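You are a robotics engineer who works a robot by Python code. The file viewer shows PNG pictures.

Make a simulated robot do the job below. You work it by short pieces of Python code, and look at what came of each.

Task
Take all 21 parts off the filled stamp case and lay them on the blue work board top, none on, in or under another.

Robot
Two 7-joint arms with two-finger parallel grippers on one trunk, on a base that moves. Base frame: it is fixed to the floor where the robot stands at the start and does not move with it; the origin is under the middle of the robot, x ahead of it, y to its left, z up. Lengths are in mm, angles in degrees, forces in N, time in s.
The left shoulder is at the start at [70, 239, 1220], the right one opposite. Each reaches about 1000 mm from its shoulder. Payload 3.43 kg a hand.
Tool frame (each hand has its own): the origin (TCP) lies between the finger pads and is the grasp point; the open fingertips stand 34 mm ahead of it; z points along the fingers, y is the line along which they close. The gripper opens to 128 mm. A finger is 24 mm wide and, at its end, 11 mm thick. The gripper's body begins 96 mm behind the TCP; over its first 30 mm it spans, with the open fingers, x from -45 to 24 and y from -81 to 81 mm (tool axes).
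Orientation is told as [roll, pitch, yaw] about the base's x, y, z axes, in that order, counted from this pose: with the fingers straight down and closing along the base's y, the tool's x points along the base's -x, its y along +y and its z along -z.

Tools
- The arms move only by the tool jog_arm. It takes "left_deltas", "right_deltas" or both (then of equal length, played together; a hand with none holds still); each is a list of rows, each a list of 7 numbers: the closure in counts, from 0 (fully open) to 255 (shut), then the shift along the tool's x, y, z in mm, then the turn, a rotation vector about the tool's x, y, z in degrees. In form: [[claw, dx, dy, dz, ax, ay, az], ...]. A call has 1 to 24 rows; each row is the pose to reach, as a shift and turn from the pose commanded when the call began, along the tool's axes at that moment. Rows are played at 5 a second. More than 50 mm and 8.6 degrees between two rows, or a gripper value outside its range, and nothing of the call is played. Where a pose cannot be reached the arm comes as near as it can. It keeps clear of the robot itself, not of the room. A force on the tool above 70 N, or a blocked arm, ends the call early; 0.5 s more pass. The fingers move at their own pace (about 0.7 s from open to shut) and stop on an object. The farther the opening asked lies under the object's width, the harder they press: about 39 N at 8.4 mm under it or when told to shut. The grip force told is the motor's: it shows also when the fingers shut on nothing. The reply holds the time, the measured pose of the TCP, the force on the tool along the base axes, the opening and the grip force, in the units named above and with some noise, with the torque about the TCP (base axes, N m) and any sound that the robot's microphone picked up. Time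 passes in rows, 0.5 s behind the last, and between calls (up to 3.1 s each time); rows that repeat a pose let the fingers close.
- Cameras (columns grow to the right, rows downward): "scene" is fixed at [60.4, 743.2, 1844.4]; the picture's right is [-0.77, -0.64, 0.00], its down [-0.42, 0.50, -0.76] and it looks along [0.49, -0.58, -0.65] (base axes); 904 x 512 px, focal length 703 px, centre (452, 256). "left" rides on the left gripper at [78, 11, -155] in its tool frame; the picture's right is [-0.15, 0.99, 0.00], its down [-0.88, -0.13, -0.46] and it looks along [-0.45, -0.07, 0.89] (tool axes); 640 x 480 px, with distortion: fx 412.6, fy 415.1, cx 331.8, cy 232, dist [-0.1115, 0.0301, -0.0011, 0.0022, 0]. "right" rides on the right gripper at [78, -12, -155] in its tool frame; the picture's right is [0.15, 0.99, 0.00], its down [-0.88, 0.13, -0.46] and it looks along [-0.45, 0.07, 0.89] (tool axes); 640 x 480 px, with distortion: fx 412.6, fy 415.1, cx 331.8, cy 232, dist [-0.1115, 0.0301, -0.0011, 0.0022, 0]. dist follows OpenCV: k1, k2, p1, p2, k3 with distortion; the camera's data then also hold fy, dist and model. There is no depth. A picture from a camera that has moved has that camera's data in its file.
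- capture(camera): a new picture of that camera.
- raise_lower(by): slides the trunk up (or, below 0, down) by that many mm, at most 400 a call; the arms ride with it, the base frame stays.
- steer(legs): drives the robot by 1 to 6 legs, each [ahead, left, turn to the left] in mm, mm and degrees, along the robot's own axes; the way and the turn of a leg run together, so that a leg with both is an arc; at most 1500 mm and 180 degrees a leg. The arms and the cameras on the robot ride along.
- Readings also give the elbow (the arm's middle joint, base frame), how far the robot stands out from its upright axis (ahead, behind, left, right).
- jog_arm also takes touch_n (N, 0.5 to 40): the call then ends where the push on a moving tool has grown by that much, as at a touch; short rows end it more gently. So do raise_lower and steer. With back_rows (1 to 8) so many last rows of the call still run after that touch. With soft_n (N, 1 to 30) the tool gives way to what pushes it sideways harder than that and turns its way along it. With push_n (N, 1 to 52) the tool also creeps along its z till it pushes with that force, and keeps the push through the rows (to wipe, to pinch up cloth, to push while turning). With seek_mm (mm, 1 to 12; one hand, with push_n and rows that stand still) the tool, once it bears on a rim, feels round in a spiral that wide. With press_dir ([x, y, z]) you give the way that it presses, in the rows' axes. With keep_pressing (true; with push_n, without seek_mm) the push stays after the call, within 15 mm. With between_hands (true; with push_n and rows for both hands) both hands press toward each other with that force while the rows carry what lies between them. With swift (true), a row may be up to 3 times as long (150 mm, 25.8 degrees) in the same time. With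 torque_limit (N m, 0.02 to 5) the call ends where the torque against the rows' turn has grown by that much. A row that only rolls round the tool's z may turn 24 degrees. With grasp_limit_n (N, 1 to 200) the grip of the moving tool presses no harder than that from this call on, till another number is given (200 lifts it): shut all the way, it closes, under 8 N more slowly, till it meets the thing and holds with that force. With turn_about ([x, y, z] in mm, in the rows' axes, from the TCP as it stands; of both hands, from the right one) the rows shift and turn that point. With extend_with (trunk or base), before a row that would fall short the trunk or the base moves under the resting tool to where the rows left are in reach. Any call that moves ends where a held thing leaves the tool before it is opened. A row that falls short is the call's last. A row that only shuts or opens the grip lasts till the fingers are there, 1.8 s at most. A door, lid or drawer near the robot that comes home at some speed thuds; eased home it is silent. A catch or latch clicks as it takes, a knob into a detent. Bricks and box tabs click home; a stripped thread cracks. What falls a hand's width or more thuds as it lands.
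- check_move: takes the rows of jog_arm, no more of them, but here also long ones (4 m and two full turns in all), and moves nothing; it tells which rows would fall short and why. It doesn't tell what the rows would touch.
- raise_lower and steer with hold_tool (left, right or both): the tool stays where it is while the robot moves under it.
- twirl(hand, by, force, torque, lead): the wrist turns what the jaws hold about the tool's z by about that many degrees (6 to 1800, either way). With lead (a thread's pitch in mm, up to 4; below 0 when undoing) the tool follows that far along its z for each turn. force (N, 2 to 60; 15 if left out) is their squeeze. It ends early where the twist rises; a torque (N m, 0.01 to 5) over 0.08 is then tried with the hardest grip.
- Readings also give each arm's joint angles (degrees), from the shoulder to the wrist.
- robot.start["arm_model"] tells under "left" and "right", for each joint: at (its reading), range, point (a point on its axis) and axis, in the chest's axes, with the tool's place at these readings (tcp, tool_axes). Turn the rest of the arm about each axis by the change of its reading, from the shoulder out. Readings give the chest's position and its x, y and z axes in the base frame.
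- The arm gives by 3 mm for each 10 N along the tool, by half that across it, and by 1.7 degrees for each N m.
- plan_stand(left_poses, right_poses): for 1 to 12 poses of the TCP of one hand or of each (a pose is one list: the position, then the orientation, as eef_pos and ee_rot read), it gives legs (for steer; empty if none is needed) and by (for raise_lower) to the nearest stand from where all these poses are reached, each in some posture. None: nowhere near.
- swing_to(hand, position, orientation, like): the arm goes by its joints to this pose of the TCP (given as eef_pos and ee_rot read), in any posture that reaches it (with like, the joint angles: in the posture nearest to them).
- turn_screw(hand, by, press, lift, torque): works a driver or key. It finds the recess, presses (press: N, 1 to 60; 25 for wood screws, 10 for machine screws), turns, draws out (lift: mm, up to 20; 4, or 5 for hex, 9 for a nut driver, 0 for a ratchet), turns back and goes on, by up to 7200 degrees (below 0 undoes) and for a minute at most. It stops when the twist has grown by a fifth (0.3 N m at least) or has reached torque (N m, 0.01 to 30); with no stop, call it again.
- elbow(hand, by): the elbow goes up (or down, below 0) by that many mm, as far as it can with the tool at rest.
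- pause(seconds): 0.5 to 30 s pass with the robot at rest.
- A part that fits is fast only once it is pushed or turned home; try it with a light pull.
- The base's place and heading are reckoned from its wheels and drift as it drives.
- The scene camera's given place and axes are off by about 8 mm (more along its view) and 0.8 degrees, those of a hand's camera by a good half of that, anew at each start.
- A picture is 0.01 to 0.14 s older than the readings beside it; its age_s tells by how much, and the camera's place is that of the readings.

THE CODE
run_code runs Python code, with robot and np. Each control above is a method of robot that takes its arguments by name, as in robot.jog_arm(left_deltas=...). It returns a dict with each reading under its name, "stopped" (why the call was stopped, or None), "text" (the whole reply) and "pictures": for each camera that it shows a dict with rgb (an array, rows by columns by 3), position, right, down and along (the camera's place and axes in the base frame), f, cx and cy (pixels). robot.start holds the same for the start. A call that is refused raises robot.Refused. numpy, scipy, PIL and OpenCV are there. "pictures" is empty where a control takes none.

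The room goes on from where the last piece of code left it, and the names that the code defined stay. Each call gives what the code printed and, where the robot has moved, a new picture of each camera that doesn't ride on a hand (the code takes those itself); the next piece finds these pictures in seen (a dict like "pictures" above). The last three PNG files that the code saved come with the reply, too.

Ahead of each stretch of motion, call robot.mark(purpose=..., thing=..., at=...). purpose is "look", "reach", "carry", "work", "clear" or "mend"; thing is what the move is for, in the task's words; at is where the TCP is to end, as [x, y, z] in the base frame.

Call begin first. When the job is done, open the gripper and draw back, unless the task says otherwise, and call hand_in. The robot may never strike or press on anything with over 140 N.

Request:
begin()

```text
The code runs in /workdir/runs/start0.
t: 0.0
left_eef_pos: [675.2, 255.6, 1065.0]
left_ee_rot: [-0.1, 0.1, 0.0]
left_contact_force: [-0.3, 0.3, 0.4]
left_torque: [0.01, -0.04, 0.0]
left_grip_width: 127.9
left_finger_force: 0.0
left_joint angles: [98.0, 38.7, -90.0, 86.1, 95.8, -95.3, 47.7]
left_elbow: [419.9, 482.0, 1264.8]
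right_eef_pos: [400.7, -185.4, 1071.3]
right_ee_rot: [-0.1, 0.0, -0.1]
right_contact_force: [-0.1, 0.5, 0.6]
right_torque: [-0.02, 0.04, -0.01]
right_grip_width: 128.0
right_finger_force: 0.2
right_joint angles: [81.8, 41.5, -61.2, 138.7, -76.2, 109.9, -82.0]
right_elbow: [410.4, -501.5, 1188.7]
trunk travel left (down, up): [-700.0, 240.0]
robot x, y, heading: [1.2, 1.9, -0.2]
stands out: [731.0, 299.0, 556.0, 584.0]
chest position: [5.0, -1.2, 1220.4]
chest axes: [[1.0, 0.0, -0.0042], [0.0, 1.0, -0.0001], [0.0042, 0.0001, 1.0]]
at 0 s; pictures: scene
```

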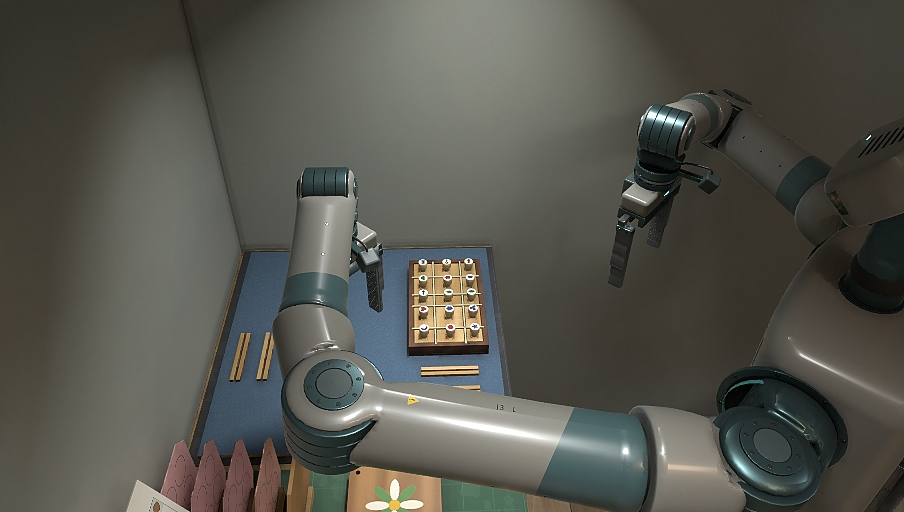

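```python
from PIL import Image
import cv2, json
print(robot.start.keys())
print(robot.start['text'] if 'text' in robot.start else '')
print(robot.start['arm_model'])
P={}
for c in ['scene','left','right']:
    r=robot.capture(camera=c)
    p=r['pictures'][c]; P[c]=p
    print(c,{k:v for k,v in p.items() if k!='rgb'})
Image.fromarray(P['left']['rgb']).resize((1280,960),Image.LANCZOS).save('l.png')
Image.fromarray(P['right']['rgb']).save('r.png')
Image.fromarray(P['scene']['rgb']).crop((170,220,560,512)).resize((1560,1168),Image.LANCZOS).save('s.png')
```

```text
dict_keys(['stopped', 'text', 't', 'left_eef_pos', 'left_ee_rot', 'left_contact_force', 'left_torque', 'left_grip_width', 'left_finger_force', 'left_joint angles', 'left_elbow', 'right_eef_pos', 'right_ee_rot', 'right_contact_force', 'right_torque', 'right_grip_width', 'right_finger_force', 'right_joint angles', 'right_elbow', 'trunk travel left (down, up)', 'robot x, y, heading', 'stands out', 'chest position', 'chest axes', 'pictures', 'arm_model'])
t: 0.0
left_eef_pos: [675.2, 255.6, 1065.0]
left_ee_rot: [-0.1, 0.1, 0.0]
left_contact_force: [-0.3, 0.3, 0.4]
left_torque: [0.01, -0.04, 0.0]
left_grip_width: 127.9
left_finger_force: 0.0
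left_joint angles: [98.0, 38.7, -90.0, 86.1, 95.8, -95.3, 47.7]
left_elbow: [419.9, 482.0, 1264.8]
right_eef_pos: [400.7, -185.4, 1071.3]
right_ee_rot: [-0.1, 0.0, -0.1]
right_contact_force: [-0.1, 0.5, 0.6]
right_torque: [-0.02, 0.04, -0.01]
right_grip_width: 128.0
right_finger_force: 0.2
right_joint angles: [81.8, 41.5, -61.2, 138.7, -76.2, 109.9, -82.0]
right_elbow: [410.4, -501.5, 1188.7]
trunk travel left (down, up): [-700.0, 240.0]
robot x, y, heading: [1.2, 1.9, -0.2]
stands out: [731.0, 299.0, 556.0, 584.0]
chest position: [5.0, -1.2, 1220.4]
chest axes: [[1.0, 0.0, -0.0042], [0.0, 1.0, -0.0001], [0.0042, 0.0001, 1.0]]
{'left': {'at': [98.03, 38.71, -89.96, 86.14, 95.78, -95.34, 47.69], 'range': [[-66.0, 170.0], [-23.0, 147.0], [-147.0, 147.0], [2.0, 144.0], [-164.0, 164.0], [-115.0, 115.0], [-172.0, 172.0]], 'point': [[64.8, 163.2, 0.7], [64.8, 239.3, 0.7], [164.1, 319.7, 15.1], [415.8, 481.8, 51.7], [511.7, 424.6, 65.7], [664.9, 256.0, 88.2], [665.3, 256.0, 33.2]], 'axis': [[0.0, -1.0, -0.0001], [-0.1439, -0.0001, 0.9896], [-0.7722, -0.6254, -0.1123], [0.1443, -0.0005, -0.9895], [-0.6695, 0.7364, -0.098], [-0.7395, -0.6731, -0.0057], [-0.0075, -0.0002, 1.0]], 'slides': [False, False, False, False, False, False, False], 'tcp': [666.7, 256.1, -147.8], 'tool_axes': [[-1.0, 0.0, -0.0075], [0.0, 1.0, 0.0002], [0.0075, 0.0002, -1.0]]}, 'right': {'at': [81.81, 41.51, -61.17, 138.7, -76.23, 109.91, -81.96], 'range': [[-66.0, 170.0], [-23.0, 147.0], [-147.0, 147.0], [2.0, 144.0], [-164.0, 164.0], [-115.0, 115.0], [-172.0, 172.0]], 'point': [[64.8, -163.4, 0.6], [64.8, -239.5, 0.6], [160.1, -324.7, -12.7], [403.5, -502.0, -30.8], [420.8, -400.0, 13.3], [390.2, -186.9, 91.2], [390.6, -186.9, 36.2]], 'axis': [[0.0, -1.0, -0.0001], [-0.1383, 0.0001, -0.9904], [0.7417, -0.6627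, -0.1036], [-0.1953, -0.3612, 0.9118], [-0.1336, 0.9309, 0.3401], [-0.9902, -0.1398, -0.0065], [0.0065, 0.0005, -1.0]], 'slides': [False, False, False, False, False, False, False], 'tcp': [391.8, -186.8, -144.8], 'tool_axes': [[-1.0, 0.0002, -0.0065], [0.0001, 1.0, 0.0005], [0.0065, 0.0005, -1.0]]}}
scene {'position': array([  60.4,  743.2, 1844.4]), 'right': array([-0.7664, -0.6424,  0.    ]), 'down': array([-0.4207,  0.5019, -0.7557]), 'along': array([ 0.4855, -0.5792, -0.6549]), 'f': 703.4, 'cx': 452.0, 'cy': 256.0, 'age_s': 0.04}
left {'position': array([ 598. ,  270.3, 1221.1]), 'right': array([0.146 , 0.9893, 0.    ]), 'down': array([ 0.8813, -0.13  ,  0.4545]), 'along': array([ 0.4496, -0.0663, -0.8908]), 'f': 412.6, 'cx': 331.8, 'cy': 232.0, 'fy': 415.1, 'dist': array([-0.1115,  0.0301, -0.0011,  0.0022,  0.    ]), 'model': 'radial', 'age_s': 0.055}
right {'position': array([ 323.1, -198. , 1226.3]), 'right': array([-1.454e-01,  9.893e-01,  6.000e-04]), 'down': array([0.882 , 0.1293, 0.4533]), 'along': array([ 0.4484,  0.0664, -0.8914]), 'f': 412.6, 'cx': 331.8, 'cy': 232.0, 'fy': 415.1, 'dist': array([-0.1115,  0.0301, -0.0011,  0.0022,  0.    ]), 'model': 'radial', 'age_s': 0.038}
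at 0 s; pictures: l.png, r.png, s.png
```

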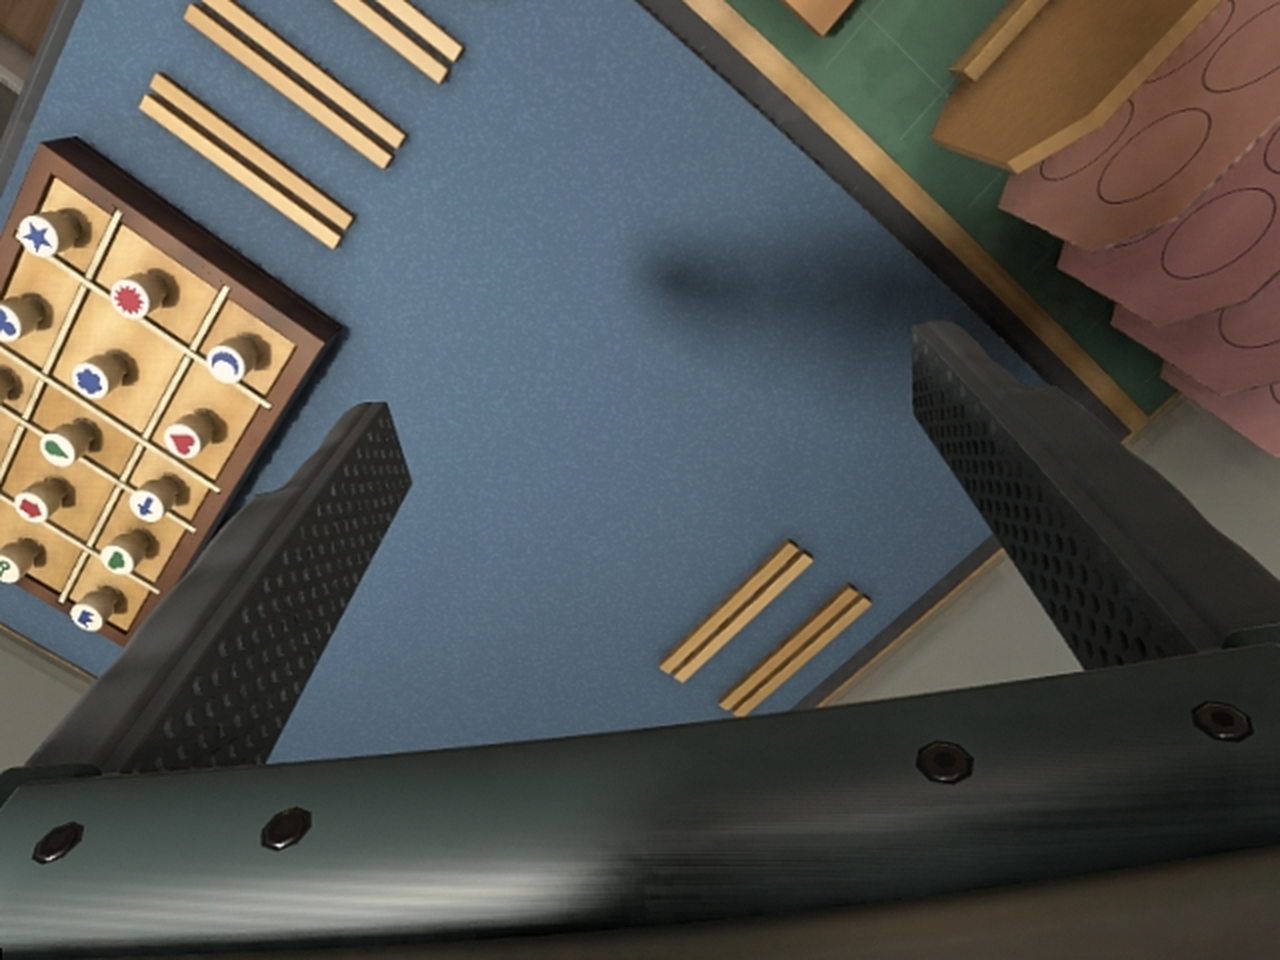

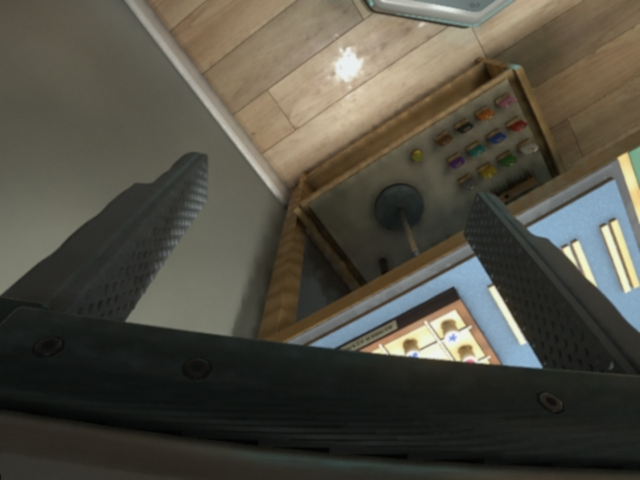

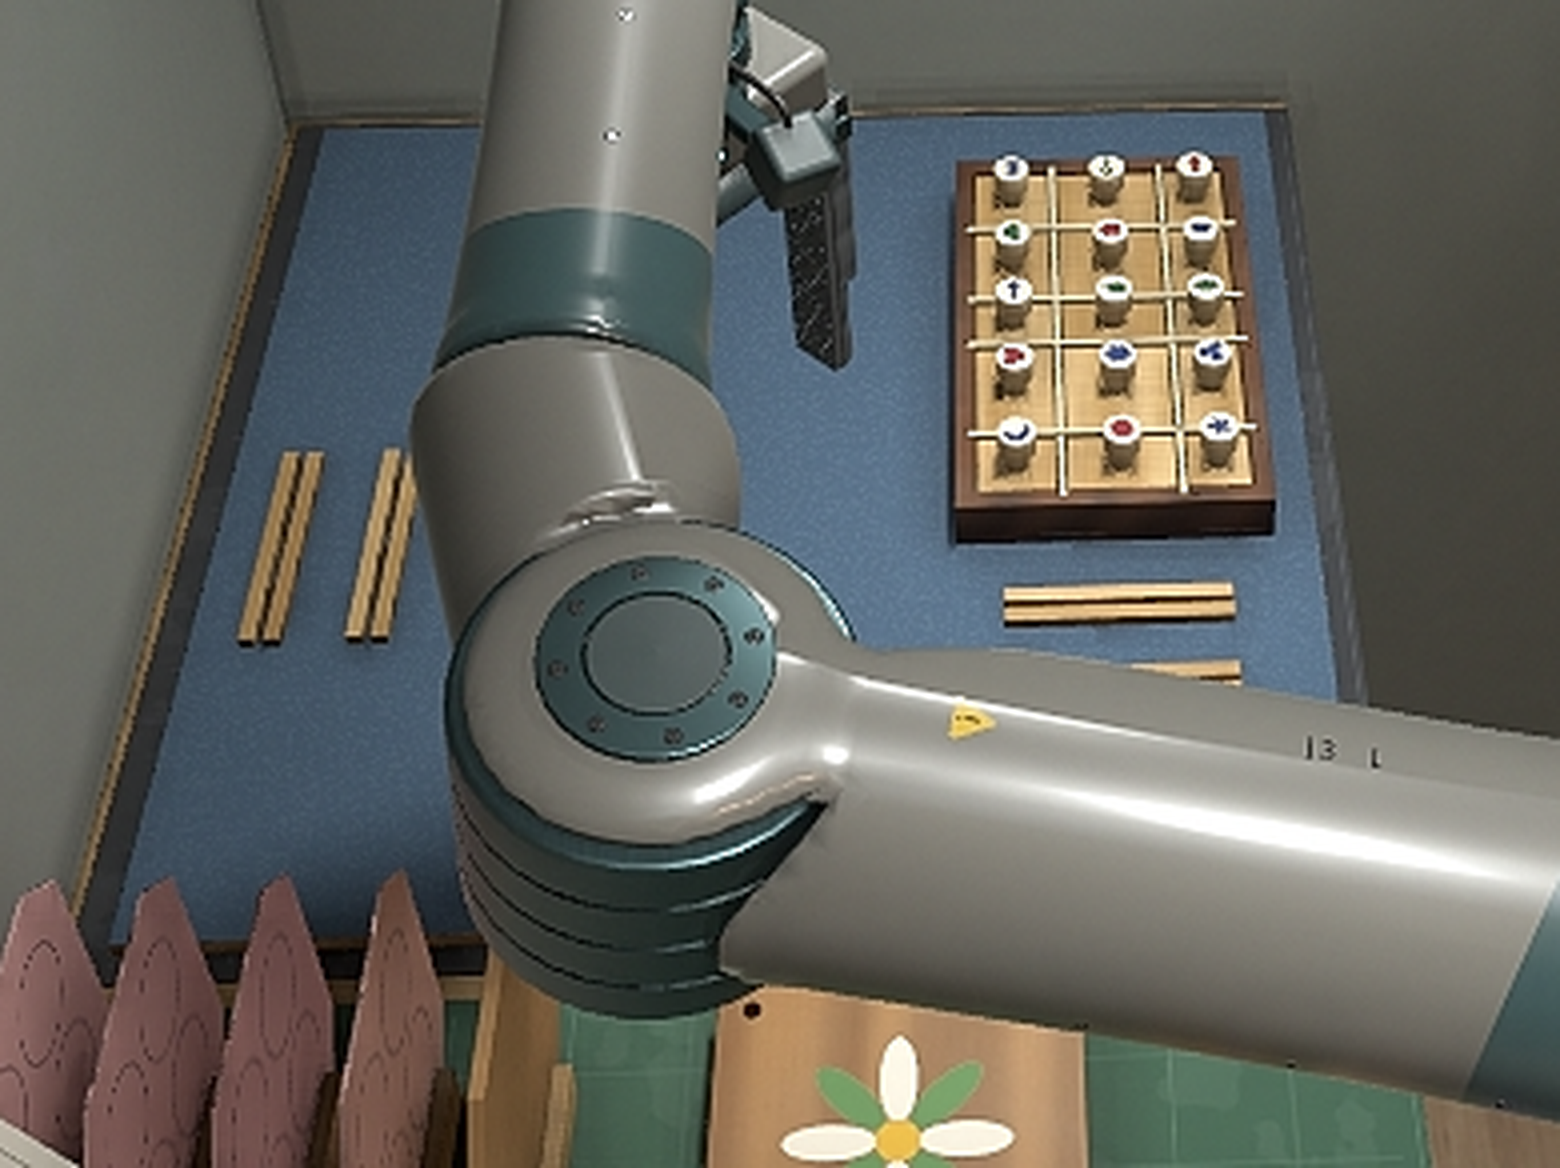

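```python
def crop(p,box,s,name):
    im=Image.fromarray(p['rgb']).crop(box)
    im=im.resize((int(im.width*s),int(im.height*s)),Image.BICUBIC); im.save(name)
crop(P['scene'],(395,245,505,395),9,'s.png')
crop(P['left'],(0,50,190,340),5,'l.png')
crop(P['right'],(240,160,640,400),4,'r.png')
```

```text
at 0 s; pictures: s.png, l.png, r.png
```

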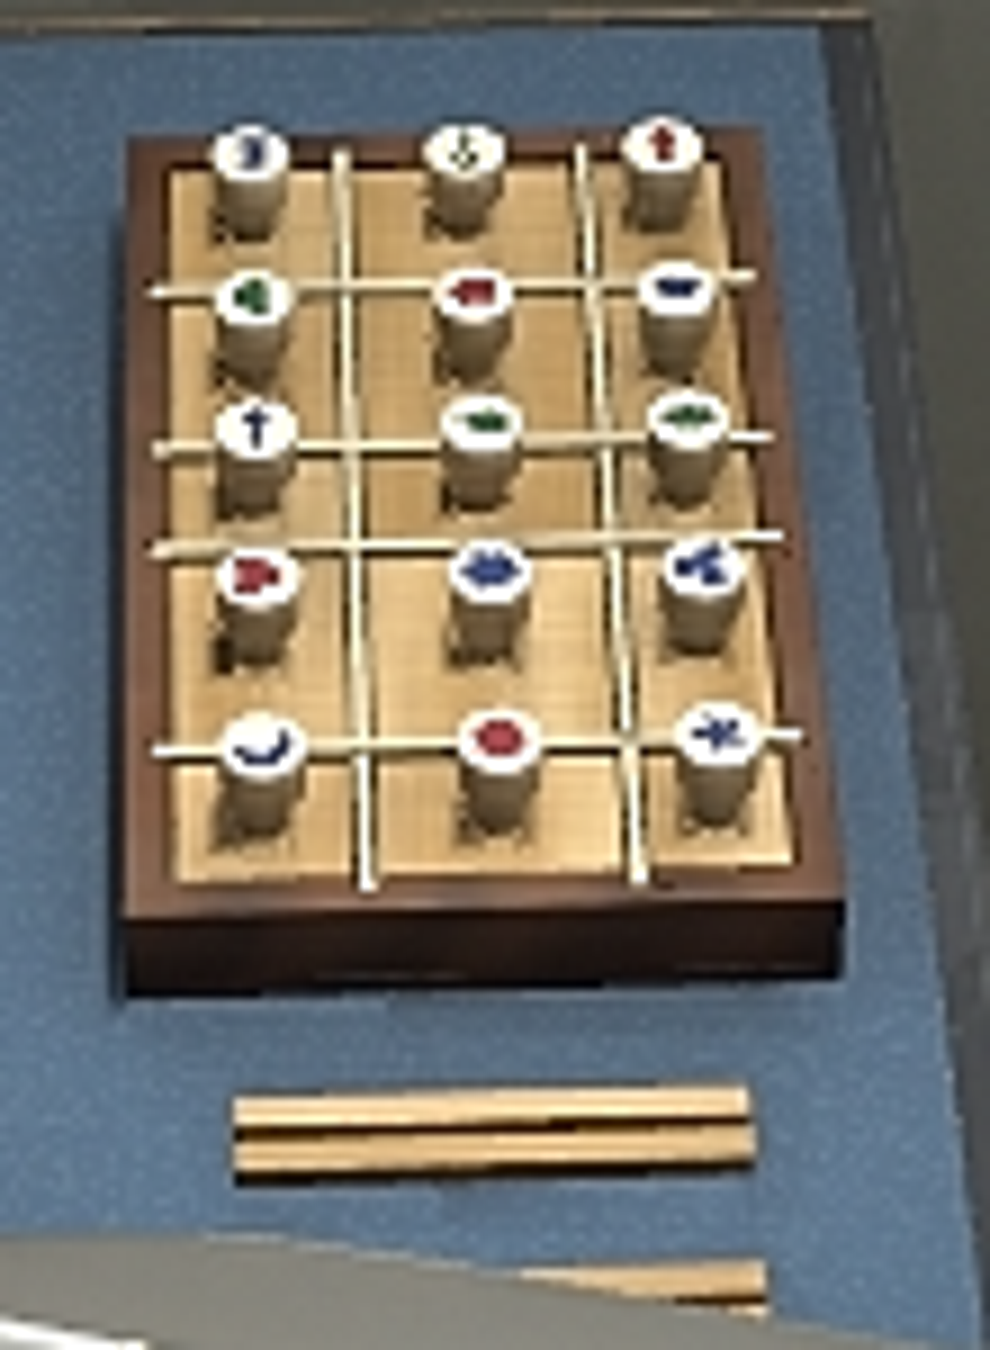

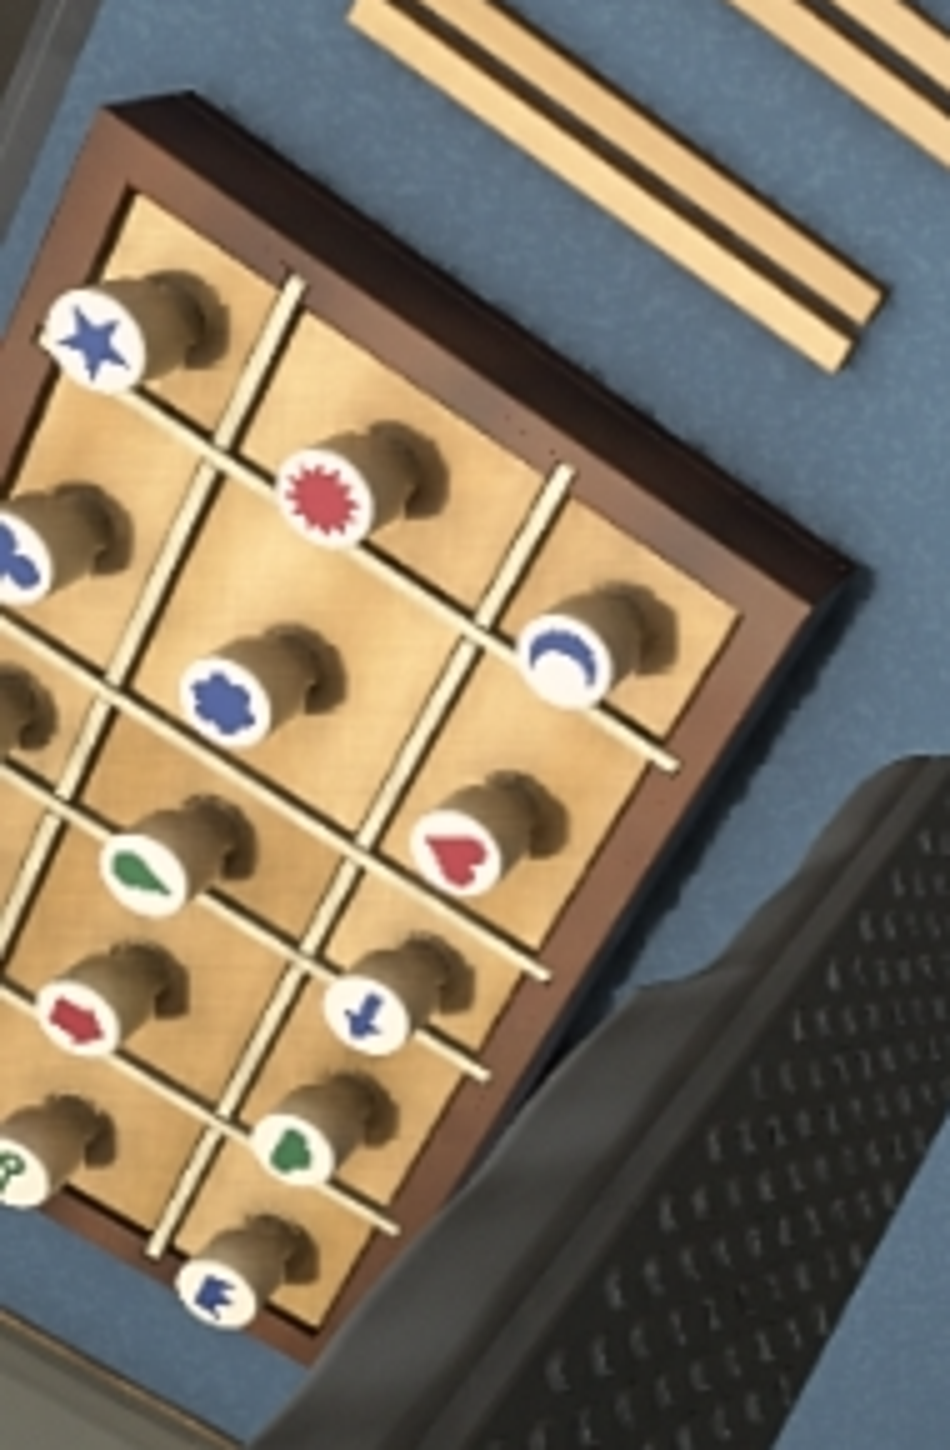

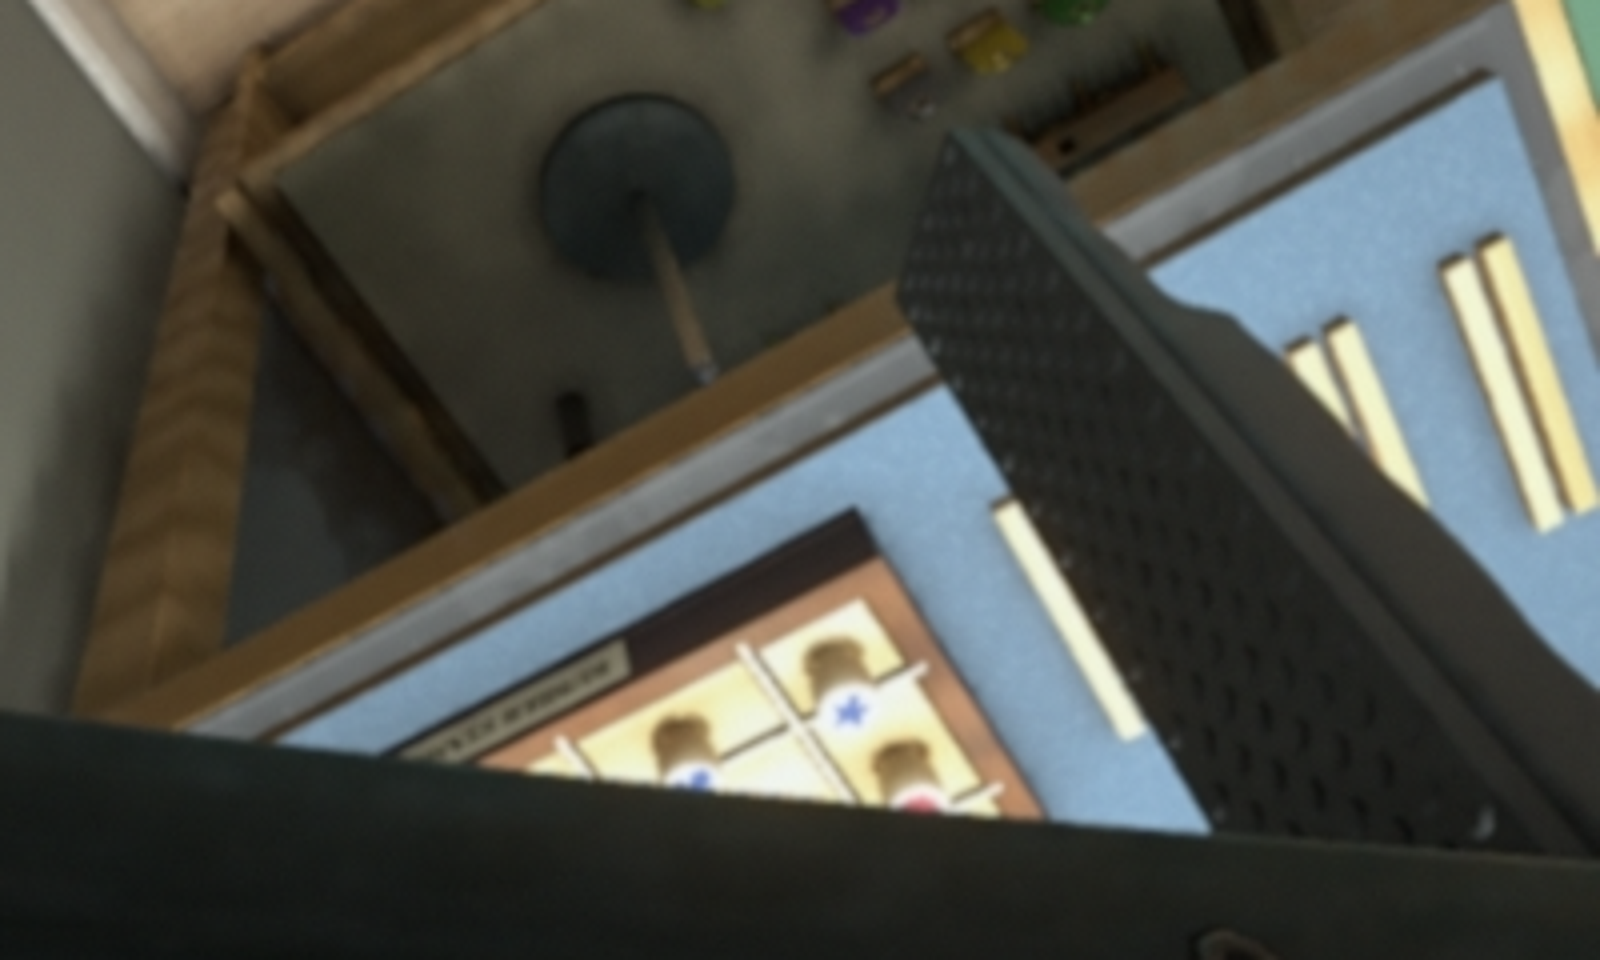

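```python
from scipy.spatial.transform import Rotation as Rot
np.set_printoptions(precision=1,suppress=True,linewidth=160)
def Kd(p):
    K=np.array([[p['f'],0,p['cx']],[0,p.get('fy',p['f']),p['cy']],[0,0,1.]])
    return K,np.array(p.get('dist',np.zeros(5)),float)
def Rc(p): return np.array([p['right'],p['down'],p['along']],float).T
def ray(p,uv):
    K,d=Kd(p)
    n=cv2.undistortPointsIter(np.array(uv,float).reshape(-1,1,2),K,d,None,None,(3,50,1e-9)).reshape(-1,2)
    v=np.c_[n,np.ones(len(n))]@Rc(p).T
    return v/np.linalg.norm(v,axis=1)[:,None]
def proj(p,X):
    K,d=Kd(p); X=np.array(X,float).reshape(-1,3)
    c=(X-p['position'])@Rc(p)
    return cv2.projectPoints(c,np.zeros(3),np.zeros(3),K,d)[0].reshape(-1,2)
def onz(p,uv,z):
    v=ray(p,uv); o=np.array(p['position'],float)
    return o+v*((z-o[2])/v[:,2])[:,None]
def tri(obs):
    A=np.zeros((3,3));b=np.zeros(3);L=[]
    for p,uv in obs:
        v=ray(p,uv)[0];M=np.eye(3)-np.outer(v,v);A+=M;b+=M@p['position'];L.append((M,p['position']))
    X=np.linalg.solve(A,b)
    return X,[round(float(np.linalg.norm(M@(X-o))),1) for M,o in L]
S=lambda x,y:(395+(x+.5)/9-.5,245+(y+.5)/9-.5)
Lf=lambda x,y:((x+.5)/5-.5,50+(y+.5)/5-.5)
Rr=lambda x,y:(240+(x+.5)/4-.5,160+(y+.5)/4-.5)
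pts={'star':((716,733),(95,341),(848,712)),'sun':((500,738),(325,498),(917,808)),'moon':((262,744),(565,661),None),'flower':((490,570),(225,702),None),'heart':((256,576),(456,853),None),'drop':((481,423),(143,874),None),'arrow':((255,428),(366,1016),None),'house':((473,293),(78,1019),None),'club':((253,297),(292,1150),None),'crown':((251,155),(217,1294),None),
'c_top_star':((842,899),(105,108),(886,555)),'c_top_moon':((124,918),(812,604),None),'c_bot_star':((840,975),(190,92),(856,508)),'c_bot_moon':((126,995),(853,567),None),
'long1':((369,886),(566,467),(1000,788)),'long2':((640,880),(296,278),(925,665)),'long1b':((342,150),(154,1252),None),'short1':((153,751),(677,767),None),'short2':((152,551),(549,976),None),'short3':((152,450),(488,1076),None),'short4':((150,293),(398,1229),None),'blk':((178,882),(740,612),None),'blk2':((792,862),(137,194),(864,598)),'rail':((234,1098),(836,373),(1128,740))}
for k,(s,l,r) in pts.items():
    o=[(P['scene'],S(*s)),(P['left'],Lf(*l))]
    print(k,*tri(o), *(tri(o+[(P['right'],Rr(*r))]) if r else ''), *(tri(o[1:]+[(P['right'],Rr(*r))]) if r else ''))
```

```text
star [620.    3.8 878.8] [10.2, 10.2] [625.  -10.8 860.3] [11.5, 10.9, 2.3] [620.2 -16.9 867. ] [2.6, 2.6]
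sun [654.7  31.7 875.3] [10.0, 10.0] [659.7  20.9 860. ] [10.6, 10.5, 1.9] [654.8  15.2 866.6] [2.9, 2.9]
moon [694.3  60.8 868.7] [10.1, 10.1]
flower [683.4   3.5 885.9] [9.8, 9.8]
heart [720.   35.6 884.9] [10.2, 10.2]
drop [707.5 -19.5 897.8] [9.4, 9.4]
arrow [739.7  16.6 903.2] [9.7, 9.7]
house [728.8 -39.7 908.2] [8.4, 8.4]
club [753.2   4.6 923.8] [8.3, 8.3]
crown [771.5 -13.2 939.9] [6.6, 6.6]
c_top_star [584.8   3.1 851.7] [10.7, 10.7] [586.1  -6.2 838.4] [11.4, 11.4, 3.7] [581.4 -12.3 845.2] [4.1, 4.1]
c_top_moon [704.   92.6 831.2] [10.3, 10.3]
c_bot_star [584.9   1.5 825.6] [10.6, 10.6] [586.7  -7.8 812.3] [11.4, 11.0, 2.8] [582.  -13.7 819.5] [3.1, 3.1]
c_bot_moon [705.2  91.5 804.4] [10.7, 10.7]
long1 [664.4  60.6 845.1] [10.2, 10.2] [666.2  57.  839. ] [10.3, 10.3, 1.0] [661.3  51.3 846.2] [2.4, 2.4]
long2 [619.8  26.6 851.7] [10.5, 10.5] [622.5  17.7 838.7] [11.0, 10.9, 2.4] [617.6  11.7 845.6] [3.1, 3.1]
long1b [778.8 -51.1 911.5] [6.4, 6.4]
short1 [729.   57.3 839.1] [10.3, 10.3]
short2 [757.9  27.6 862. ] [10.5, 10.5]
short3 [766.2  20.  882.7] [10.1, 10.1]
short4 [772.6  16.3 922.2] [8.6, 8.6]
blk [702.1  78.3 832.8] [10.3, 10.3]
blk2 [599.6   1.5 850.9] [10.3, 10.3] [601.7  -7.9 837.7] [10.9, 10.9, 2.9] [597.2 -13.7 844.5] [3.6, 3.6]
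rail [663.5 103.7 813. ] [10.1, 10.1] [660.7 106.8 817.6] [9.8, 10.6, 2.4] [655.6 100.8 825.3] [3.4, 3.4]
at 0 s; pictures: none, as the robot has not moved
```

```python
from scipy.optimize import least_squares
def adj(p,d):
    q=dict(p); R=Rc(p); R2=R@Rot.from_rotvec(np.radians(d[3:6])).as_matrix()
    q['position']=np.array(p['position'])+R@d[:3]; q['right'],q['down'],q['along']=R2.T
    return q
names=list(pts)
grp={k:(0 if i<10 else 1) for i,k in enumerate(names)}
for k in names:
    if k.startswith('c_bot'): grp[k]=2
    if k.startswith('long') or k.startswith('short'): grp[k]=3
    if k.startswith('blk'): grp[k]=4
    if k=='rail': grp[k]=5
def res(x):
    cs=[adj(P[c],x[6*i:6*i+6]) for i,c in enumerate(['scene','left','right'])]
    zs=x[18:24]; r=[]
    for i,k in enumerate(names):
        X=np.r_[x[24+2*i:26+2*i],zs[grp[k]]]
        for c,f,o in zip(cs,(S,Lf,Rr),pts[k]):
            if o: r+=list((proj(c,X)[0]-f(*o))/0.5)
    r+=list(x[:6]/[5,5,8,.5,.5,.5])+list(x[6:12]/[3,3,3,.3,.3,.3])+list(x[12:18]/[3,3,3,.3,.3,.3])
    return np.array(r)
x0=np.r_[np.zeros(18),[865,845,818,846,844,825],np.concatenate([onz(P['left'],Lf(*pts[k][1]),850)[0,:2] for k in names])]
s=least_squares(res,x0); x=s.x
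np.set_printoptions(precision=2)
print(s.cost,x[:18].reshape(3,6),x[18:24])
for i,k in enumerate(names): print(k,x[24+2*i:26+2*i])
CS,CL,CR=[adj(P[c],x[6*i:6*i+6]) for i,c in enumerate(['scene','left','right'])]
zb=x[20]
for uv in [(251,252),(486,248),(198,456),(243,250),(493,245),(511,395)]: print(uv,onz(CS,uv,zb))
def ortho(p,z,xr,yr,s=1.5,ang=0,o=(0,0)):
    # picture: up = +a axis, left = +b axis
    a=np.arange(xr[1],xr[0],-1/s); b=np.arange(yr[1],yr[0],-1/s)
    A,B=np.meshgrid(a,b,indexing='ij'); c,sn=np.cos(np.radians(ang)),np.sin(np.radians(ang))
    X=np.stack([o[0]+A*c-B*sn,o[1]+A*sn+B*c,np.full_like(A,z)],-1).reshape(-1,3)
    cc=(X-p['position'])@Rc(p); K,d=Kd(p)
    xn=cc[:,0]/cc[:,2]; yn=cc[:,1]/cc[:,2]; r2=xn*xn+yn*yn; f=1+d[0]*r2+d[1]*r2*r2
    u=K[0,0]*(xn*f+2*d[2]*xn*yn+d[3]*(r2+2*xn*xn))+K[0,2]; v=K[1,1]*(yn*f+d[2]*(r2+2*yn*yn)+2*d[3]*xn*yn)+K[1,2]
    u[cc[:,2]<=0]=-9
    return cv2.remap(p['rgb'],u.reshape(A.shape).astype('f4'),v.reshape(A.shape).astype('f4'),cv2.INTER_CUBIC)
def grid(im,xr,yr,s,step=100):
    im=im.copy()
    for a in np.arange(np.ceil(xr[0]/step)*step,xr[1],step):
        r=int((xr[1]-a)*s); cv2.line(im,(0,r),(im.shape[1],r),(255,255,0),1); cv2.putText(im,'%d'%a,(2,r-2),0,.5,(255,255,0),1)
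    for b in np.arange(np.ceil(yr[0]/step)*step,yr[1],step):
        c=int((yr[1]-b)*s); cv2.line(im,(c,0),(c,im.shape[0]),(255,255,0),1); cv2.putText(im,'%d'%b,(c+2,12),0,.5,(255,255,0),1)
    return im
for c,n in ((CS,'s'),(CL,'l'),(CR,'r')):
    Image.fromarray(grid(ortho(c,zb,(300,1100),(-700,300),1.2,40),(300,1100),(-700,300),1.2)).save(n+'.png')
```

```text
11.75666522931036 [[ 1.68 -2.28 -4.56  0.43  0.64 -0.12]
 [ 0.21 -2.08 -1.1   0.08  0.04  0.21]
 [-0.52  1.9   2.17 -0.09 -0.09 -0.05]] [866.92 845.39 819.76 845.81 844.63 825.13]
star [619.15 -17.22]
sun [653.74  14.71]
moon [691.41  49.21]
flower [687.84 -23.19]
heart [725.65  11.28]
drop [719.54 -58.6 ]
arrow [757.61 -24.31]
house [748.93 -90.87]
club [786.56 -56.79]
crown [820.57 -94.19]
c_top_star [580.87 -12.5 ]
c_top_moon [694.3   90.25]
c_bot_star [581.21 -13.7 ]
c_bot_moon [694.94  89.23]
long1 [660.41  50.71]
long2 [616.84  11.47]
long1b [ 820.51 -126.66]
short1 [722.36  51.  ]
short2 [763.97   4.71]
short3 [785.79 -19.77]
short4 [822.01 -59.8 ]
blk [693.54  74.88]
blk2 [596.37 -13.99]
rail [655.12 100.3 ]
(251, 252) [[1175.39   90.24  819.76]]
(486, 248) [[ 777.72 -263.93  819.76]]
(198, 456) [[815.67 484.09 819.76]]
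(243, 250) [[1194.85   97.46  819.76]]
(493, 245) [[ 771.97 -282.87  819.76]]
(511, 395) [[486.67  40.66 819.76]]
at 0 s; pictures: s.png, l.png, r.png
```

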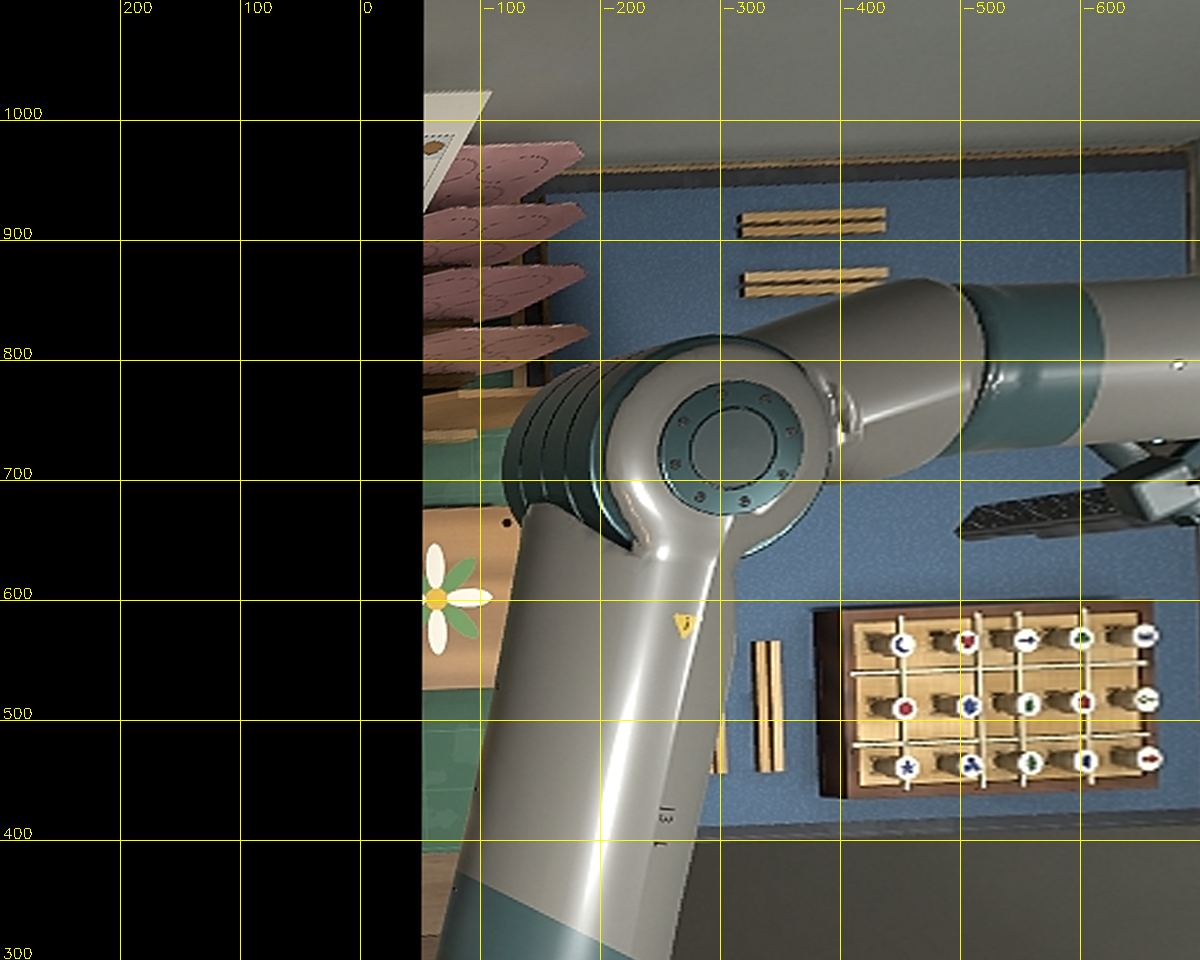

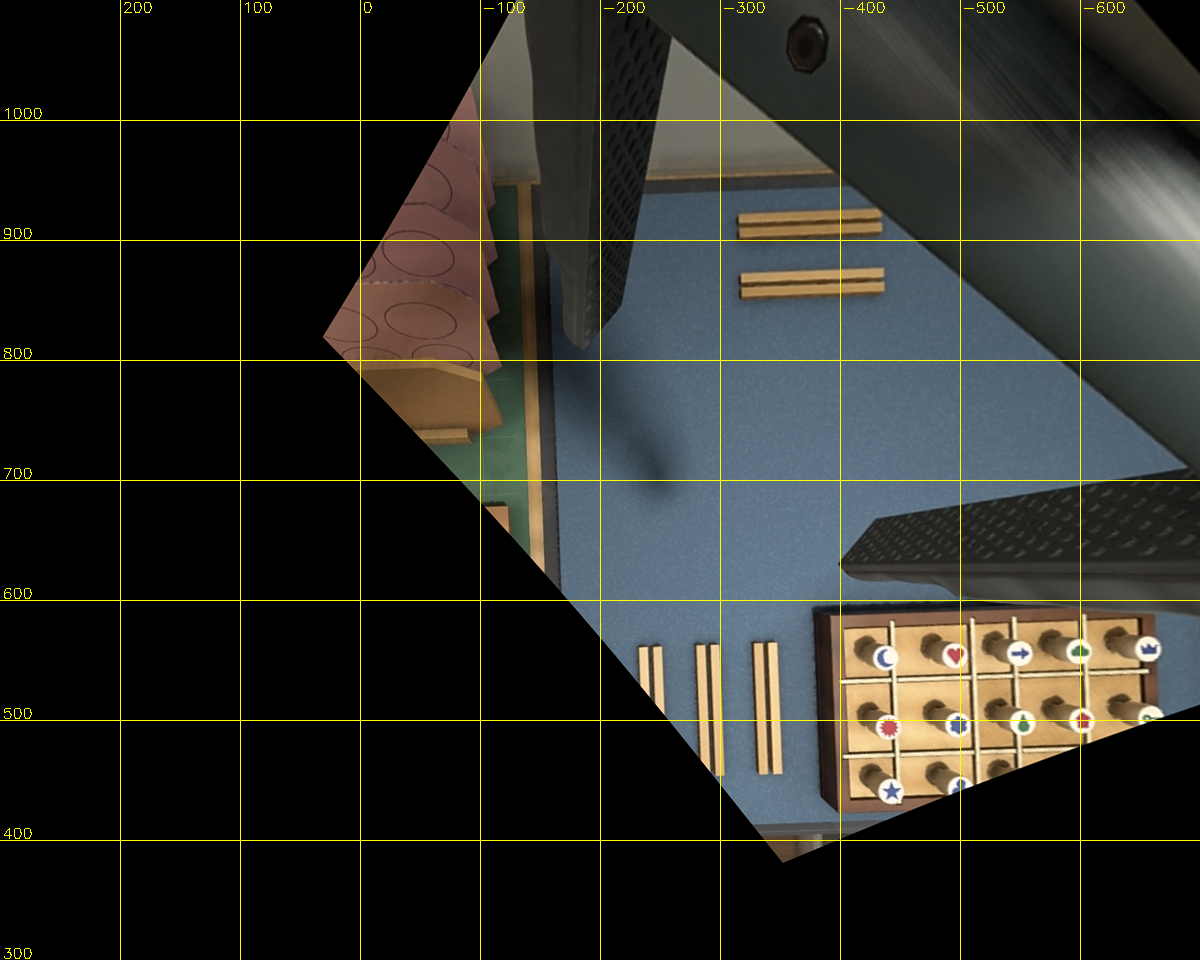

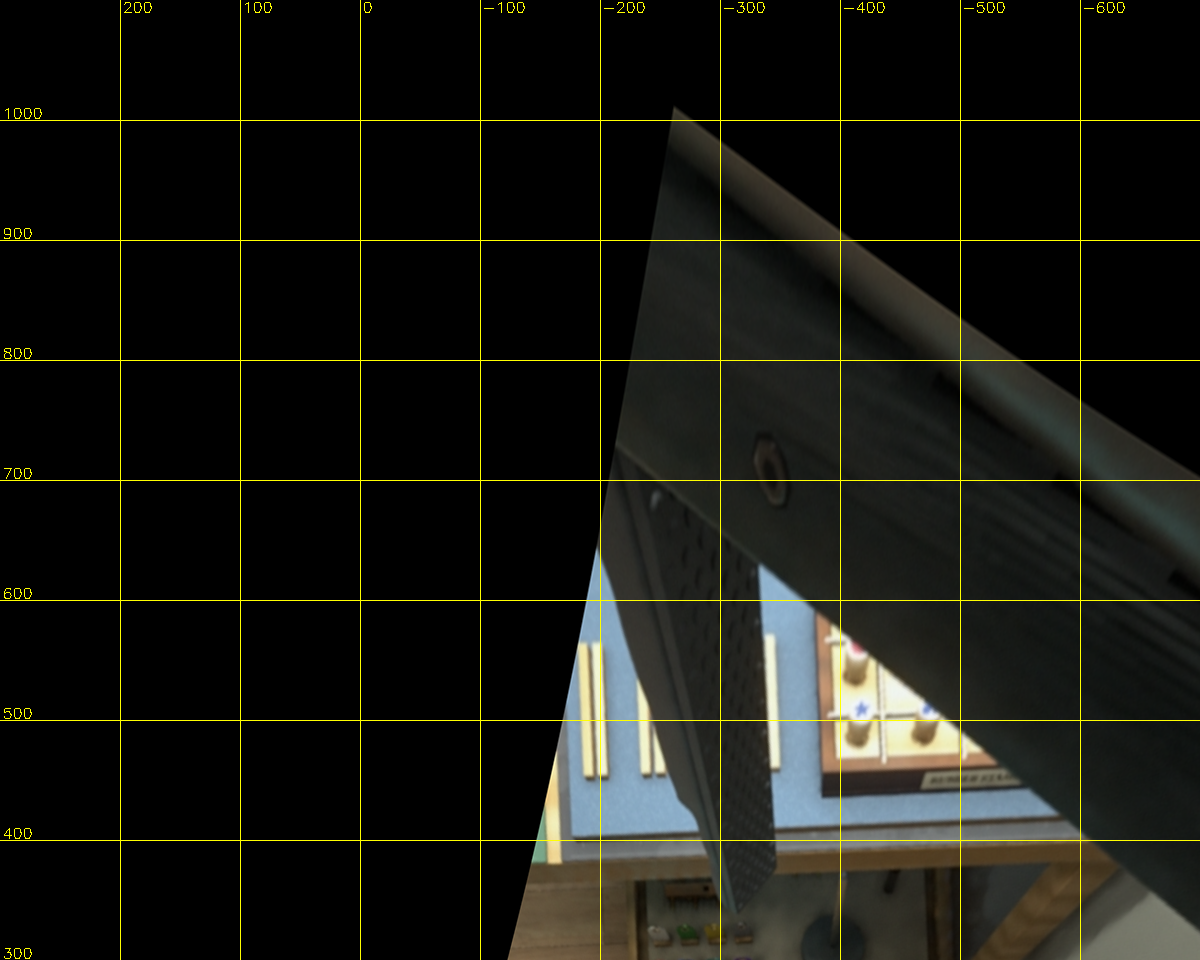

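```python
ANG=42.2
def ab(X):
    X=np.array(X,float); c,s=np.cos(np.radians(ANG)),np.sin(np.radians(ANG))
    Y=X.copy(); Y[...,0]=X[...,0]*c+X[...,1]*s; Y[...,1]=-X[...,0]*s+X[...,1]*c; return Y
def xy(Y):
    Y=np.array(Y,float); c,s=np.cos(np.radians(ANG)),np.sin(np.radians(ANG))
    X=Y.copy(); X[...,0]=Y[...,0]*c-Y[...,1]*s; X[...,1]=Y[...,0]*s+Y[...,1]*c; return X
np.set_printoptions(precision=1)
for i,k in enumerate(names): print(k,ab(x[24+2*i:26+2*i]))
for uv in [(251,252),(486,248),(198,456),(243,250),(493,245),(511,395)]: print(uv,ab(onz(CS,uv,zb)))
print('skirting',ab(onz(CR,[(146,0),(289,190)],0)))
print('base',onz(CR,[(368,5),(375,12),(480,26),(513,2)],100),onz(CR,[(368,5),(375,12),(480,26),(513,2)],250))
Image.fromarray(grid(ortho(CR,0,(-300,900),(-1000,300),.9,ANG),(-300,900),(-1000,300),.9)).save('r.png')
Image.fromarray(P['scene']['rgb']).resize((1808,1024),Image.BICUBIC).save('s.png')
crop(P['right'],(260,0,640,220),4,'l.png')
poses=[list(xy([a,b,883]))+[0,0,ANG] for a,b in [(450,-430),(450,-635),(545,-635),(810,-230),(810,-640)]]
print(robot.plan_stand(left_poses=poses))
```

```text
star [ 447.1 -428.7]
sun [ 494.2 -428.2]
moon [ 545.3 -428. ]
flower [ 494.  -479.2]
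heart [ 545.1 -479.1]
drop [ 493.7 -526.7]
arrow [ 544.9 -526.9]
house [ 493.8 -570.4]
club [ 544.5 -570.4]
crown [ 544.6 -621. ]
c_top_star [ 421.9 -399.4]
c_top_moon [ 575.  -399.5]
c_bot_star [ 421.4 -400.6]
c_bot_moon [ 574.7 -400.7]
long1 [ 523.3 -406. ]
long2 [ 464.7 -405.8]
long1b [ 522.8 -645. ]
short1 [ 569.4 -447.4]
short2 [ 569.1 -509.7]
short3 [ 568.8 -542.5]
short4 [ 568.8 -596.5]
blk [ 564.1 -410.4]
blk2 [ 432.4 -411. ]
rail [ 552.7 -365.8]
(251, 252) [[ 931.4 -722.7  819.8]]
(486, 248) [[ 398.9 -717.9  819.8]]
(198, 456) [[ 929.4 -189.3  819.8]]
(243, 250) [[ 950.6 -730.4  819.8]]
(493, 245) [[ 381.9 -728.1  819.8]]
(511, 395) [[ 387.8 -296.8  819.8]]
skirting [[-236.8 -744.4    0. ]
 [ 427.5 -745.2    0. ]]
base [[ 266.6 -119.1  100. ]
 [ 279.6  -99.2  100. ]
 [ 267.8  168.2  100. ]
 [ 199.4  235.1  100. ]] [[ 274.5 -129.6  250. ]
 [ 285.8 -112.4  250. ]
 [ 275.5  119.3  250. ]
 [ 216.2  177.3  250. ]]
{'stopped': None, 'text': 'legs: [[300.0, -225.0, 0.0]]\nby: 100.0', 'legs': [[300.0, -225.0, 0.0]], 'by': 100.0, 'pictures': {}}
at 0 s; pictures: scene, r.png, s.png, l.png
```

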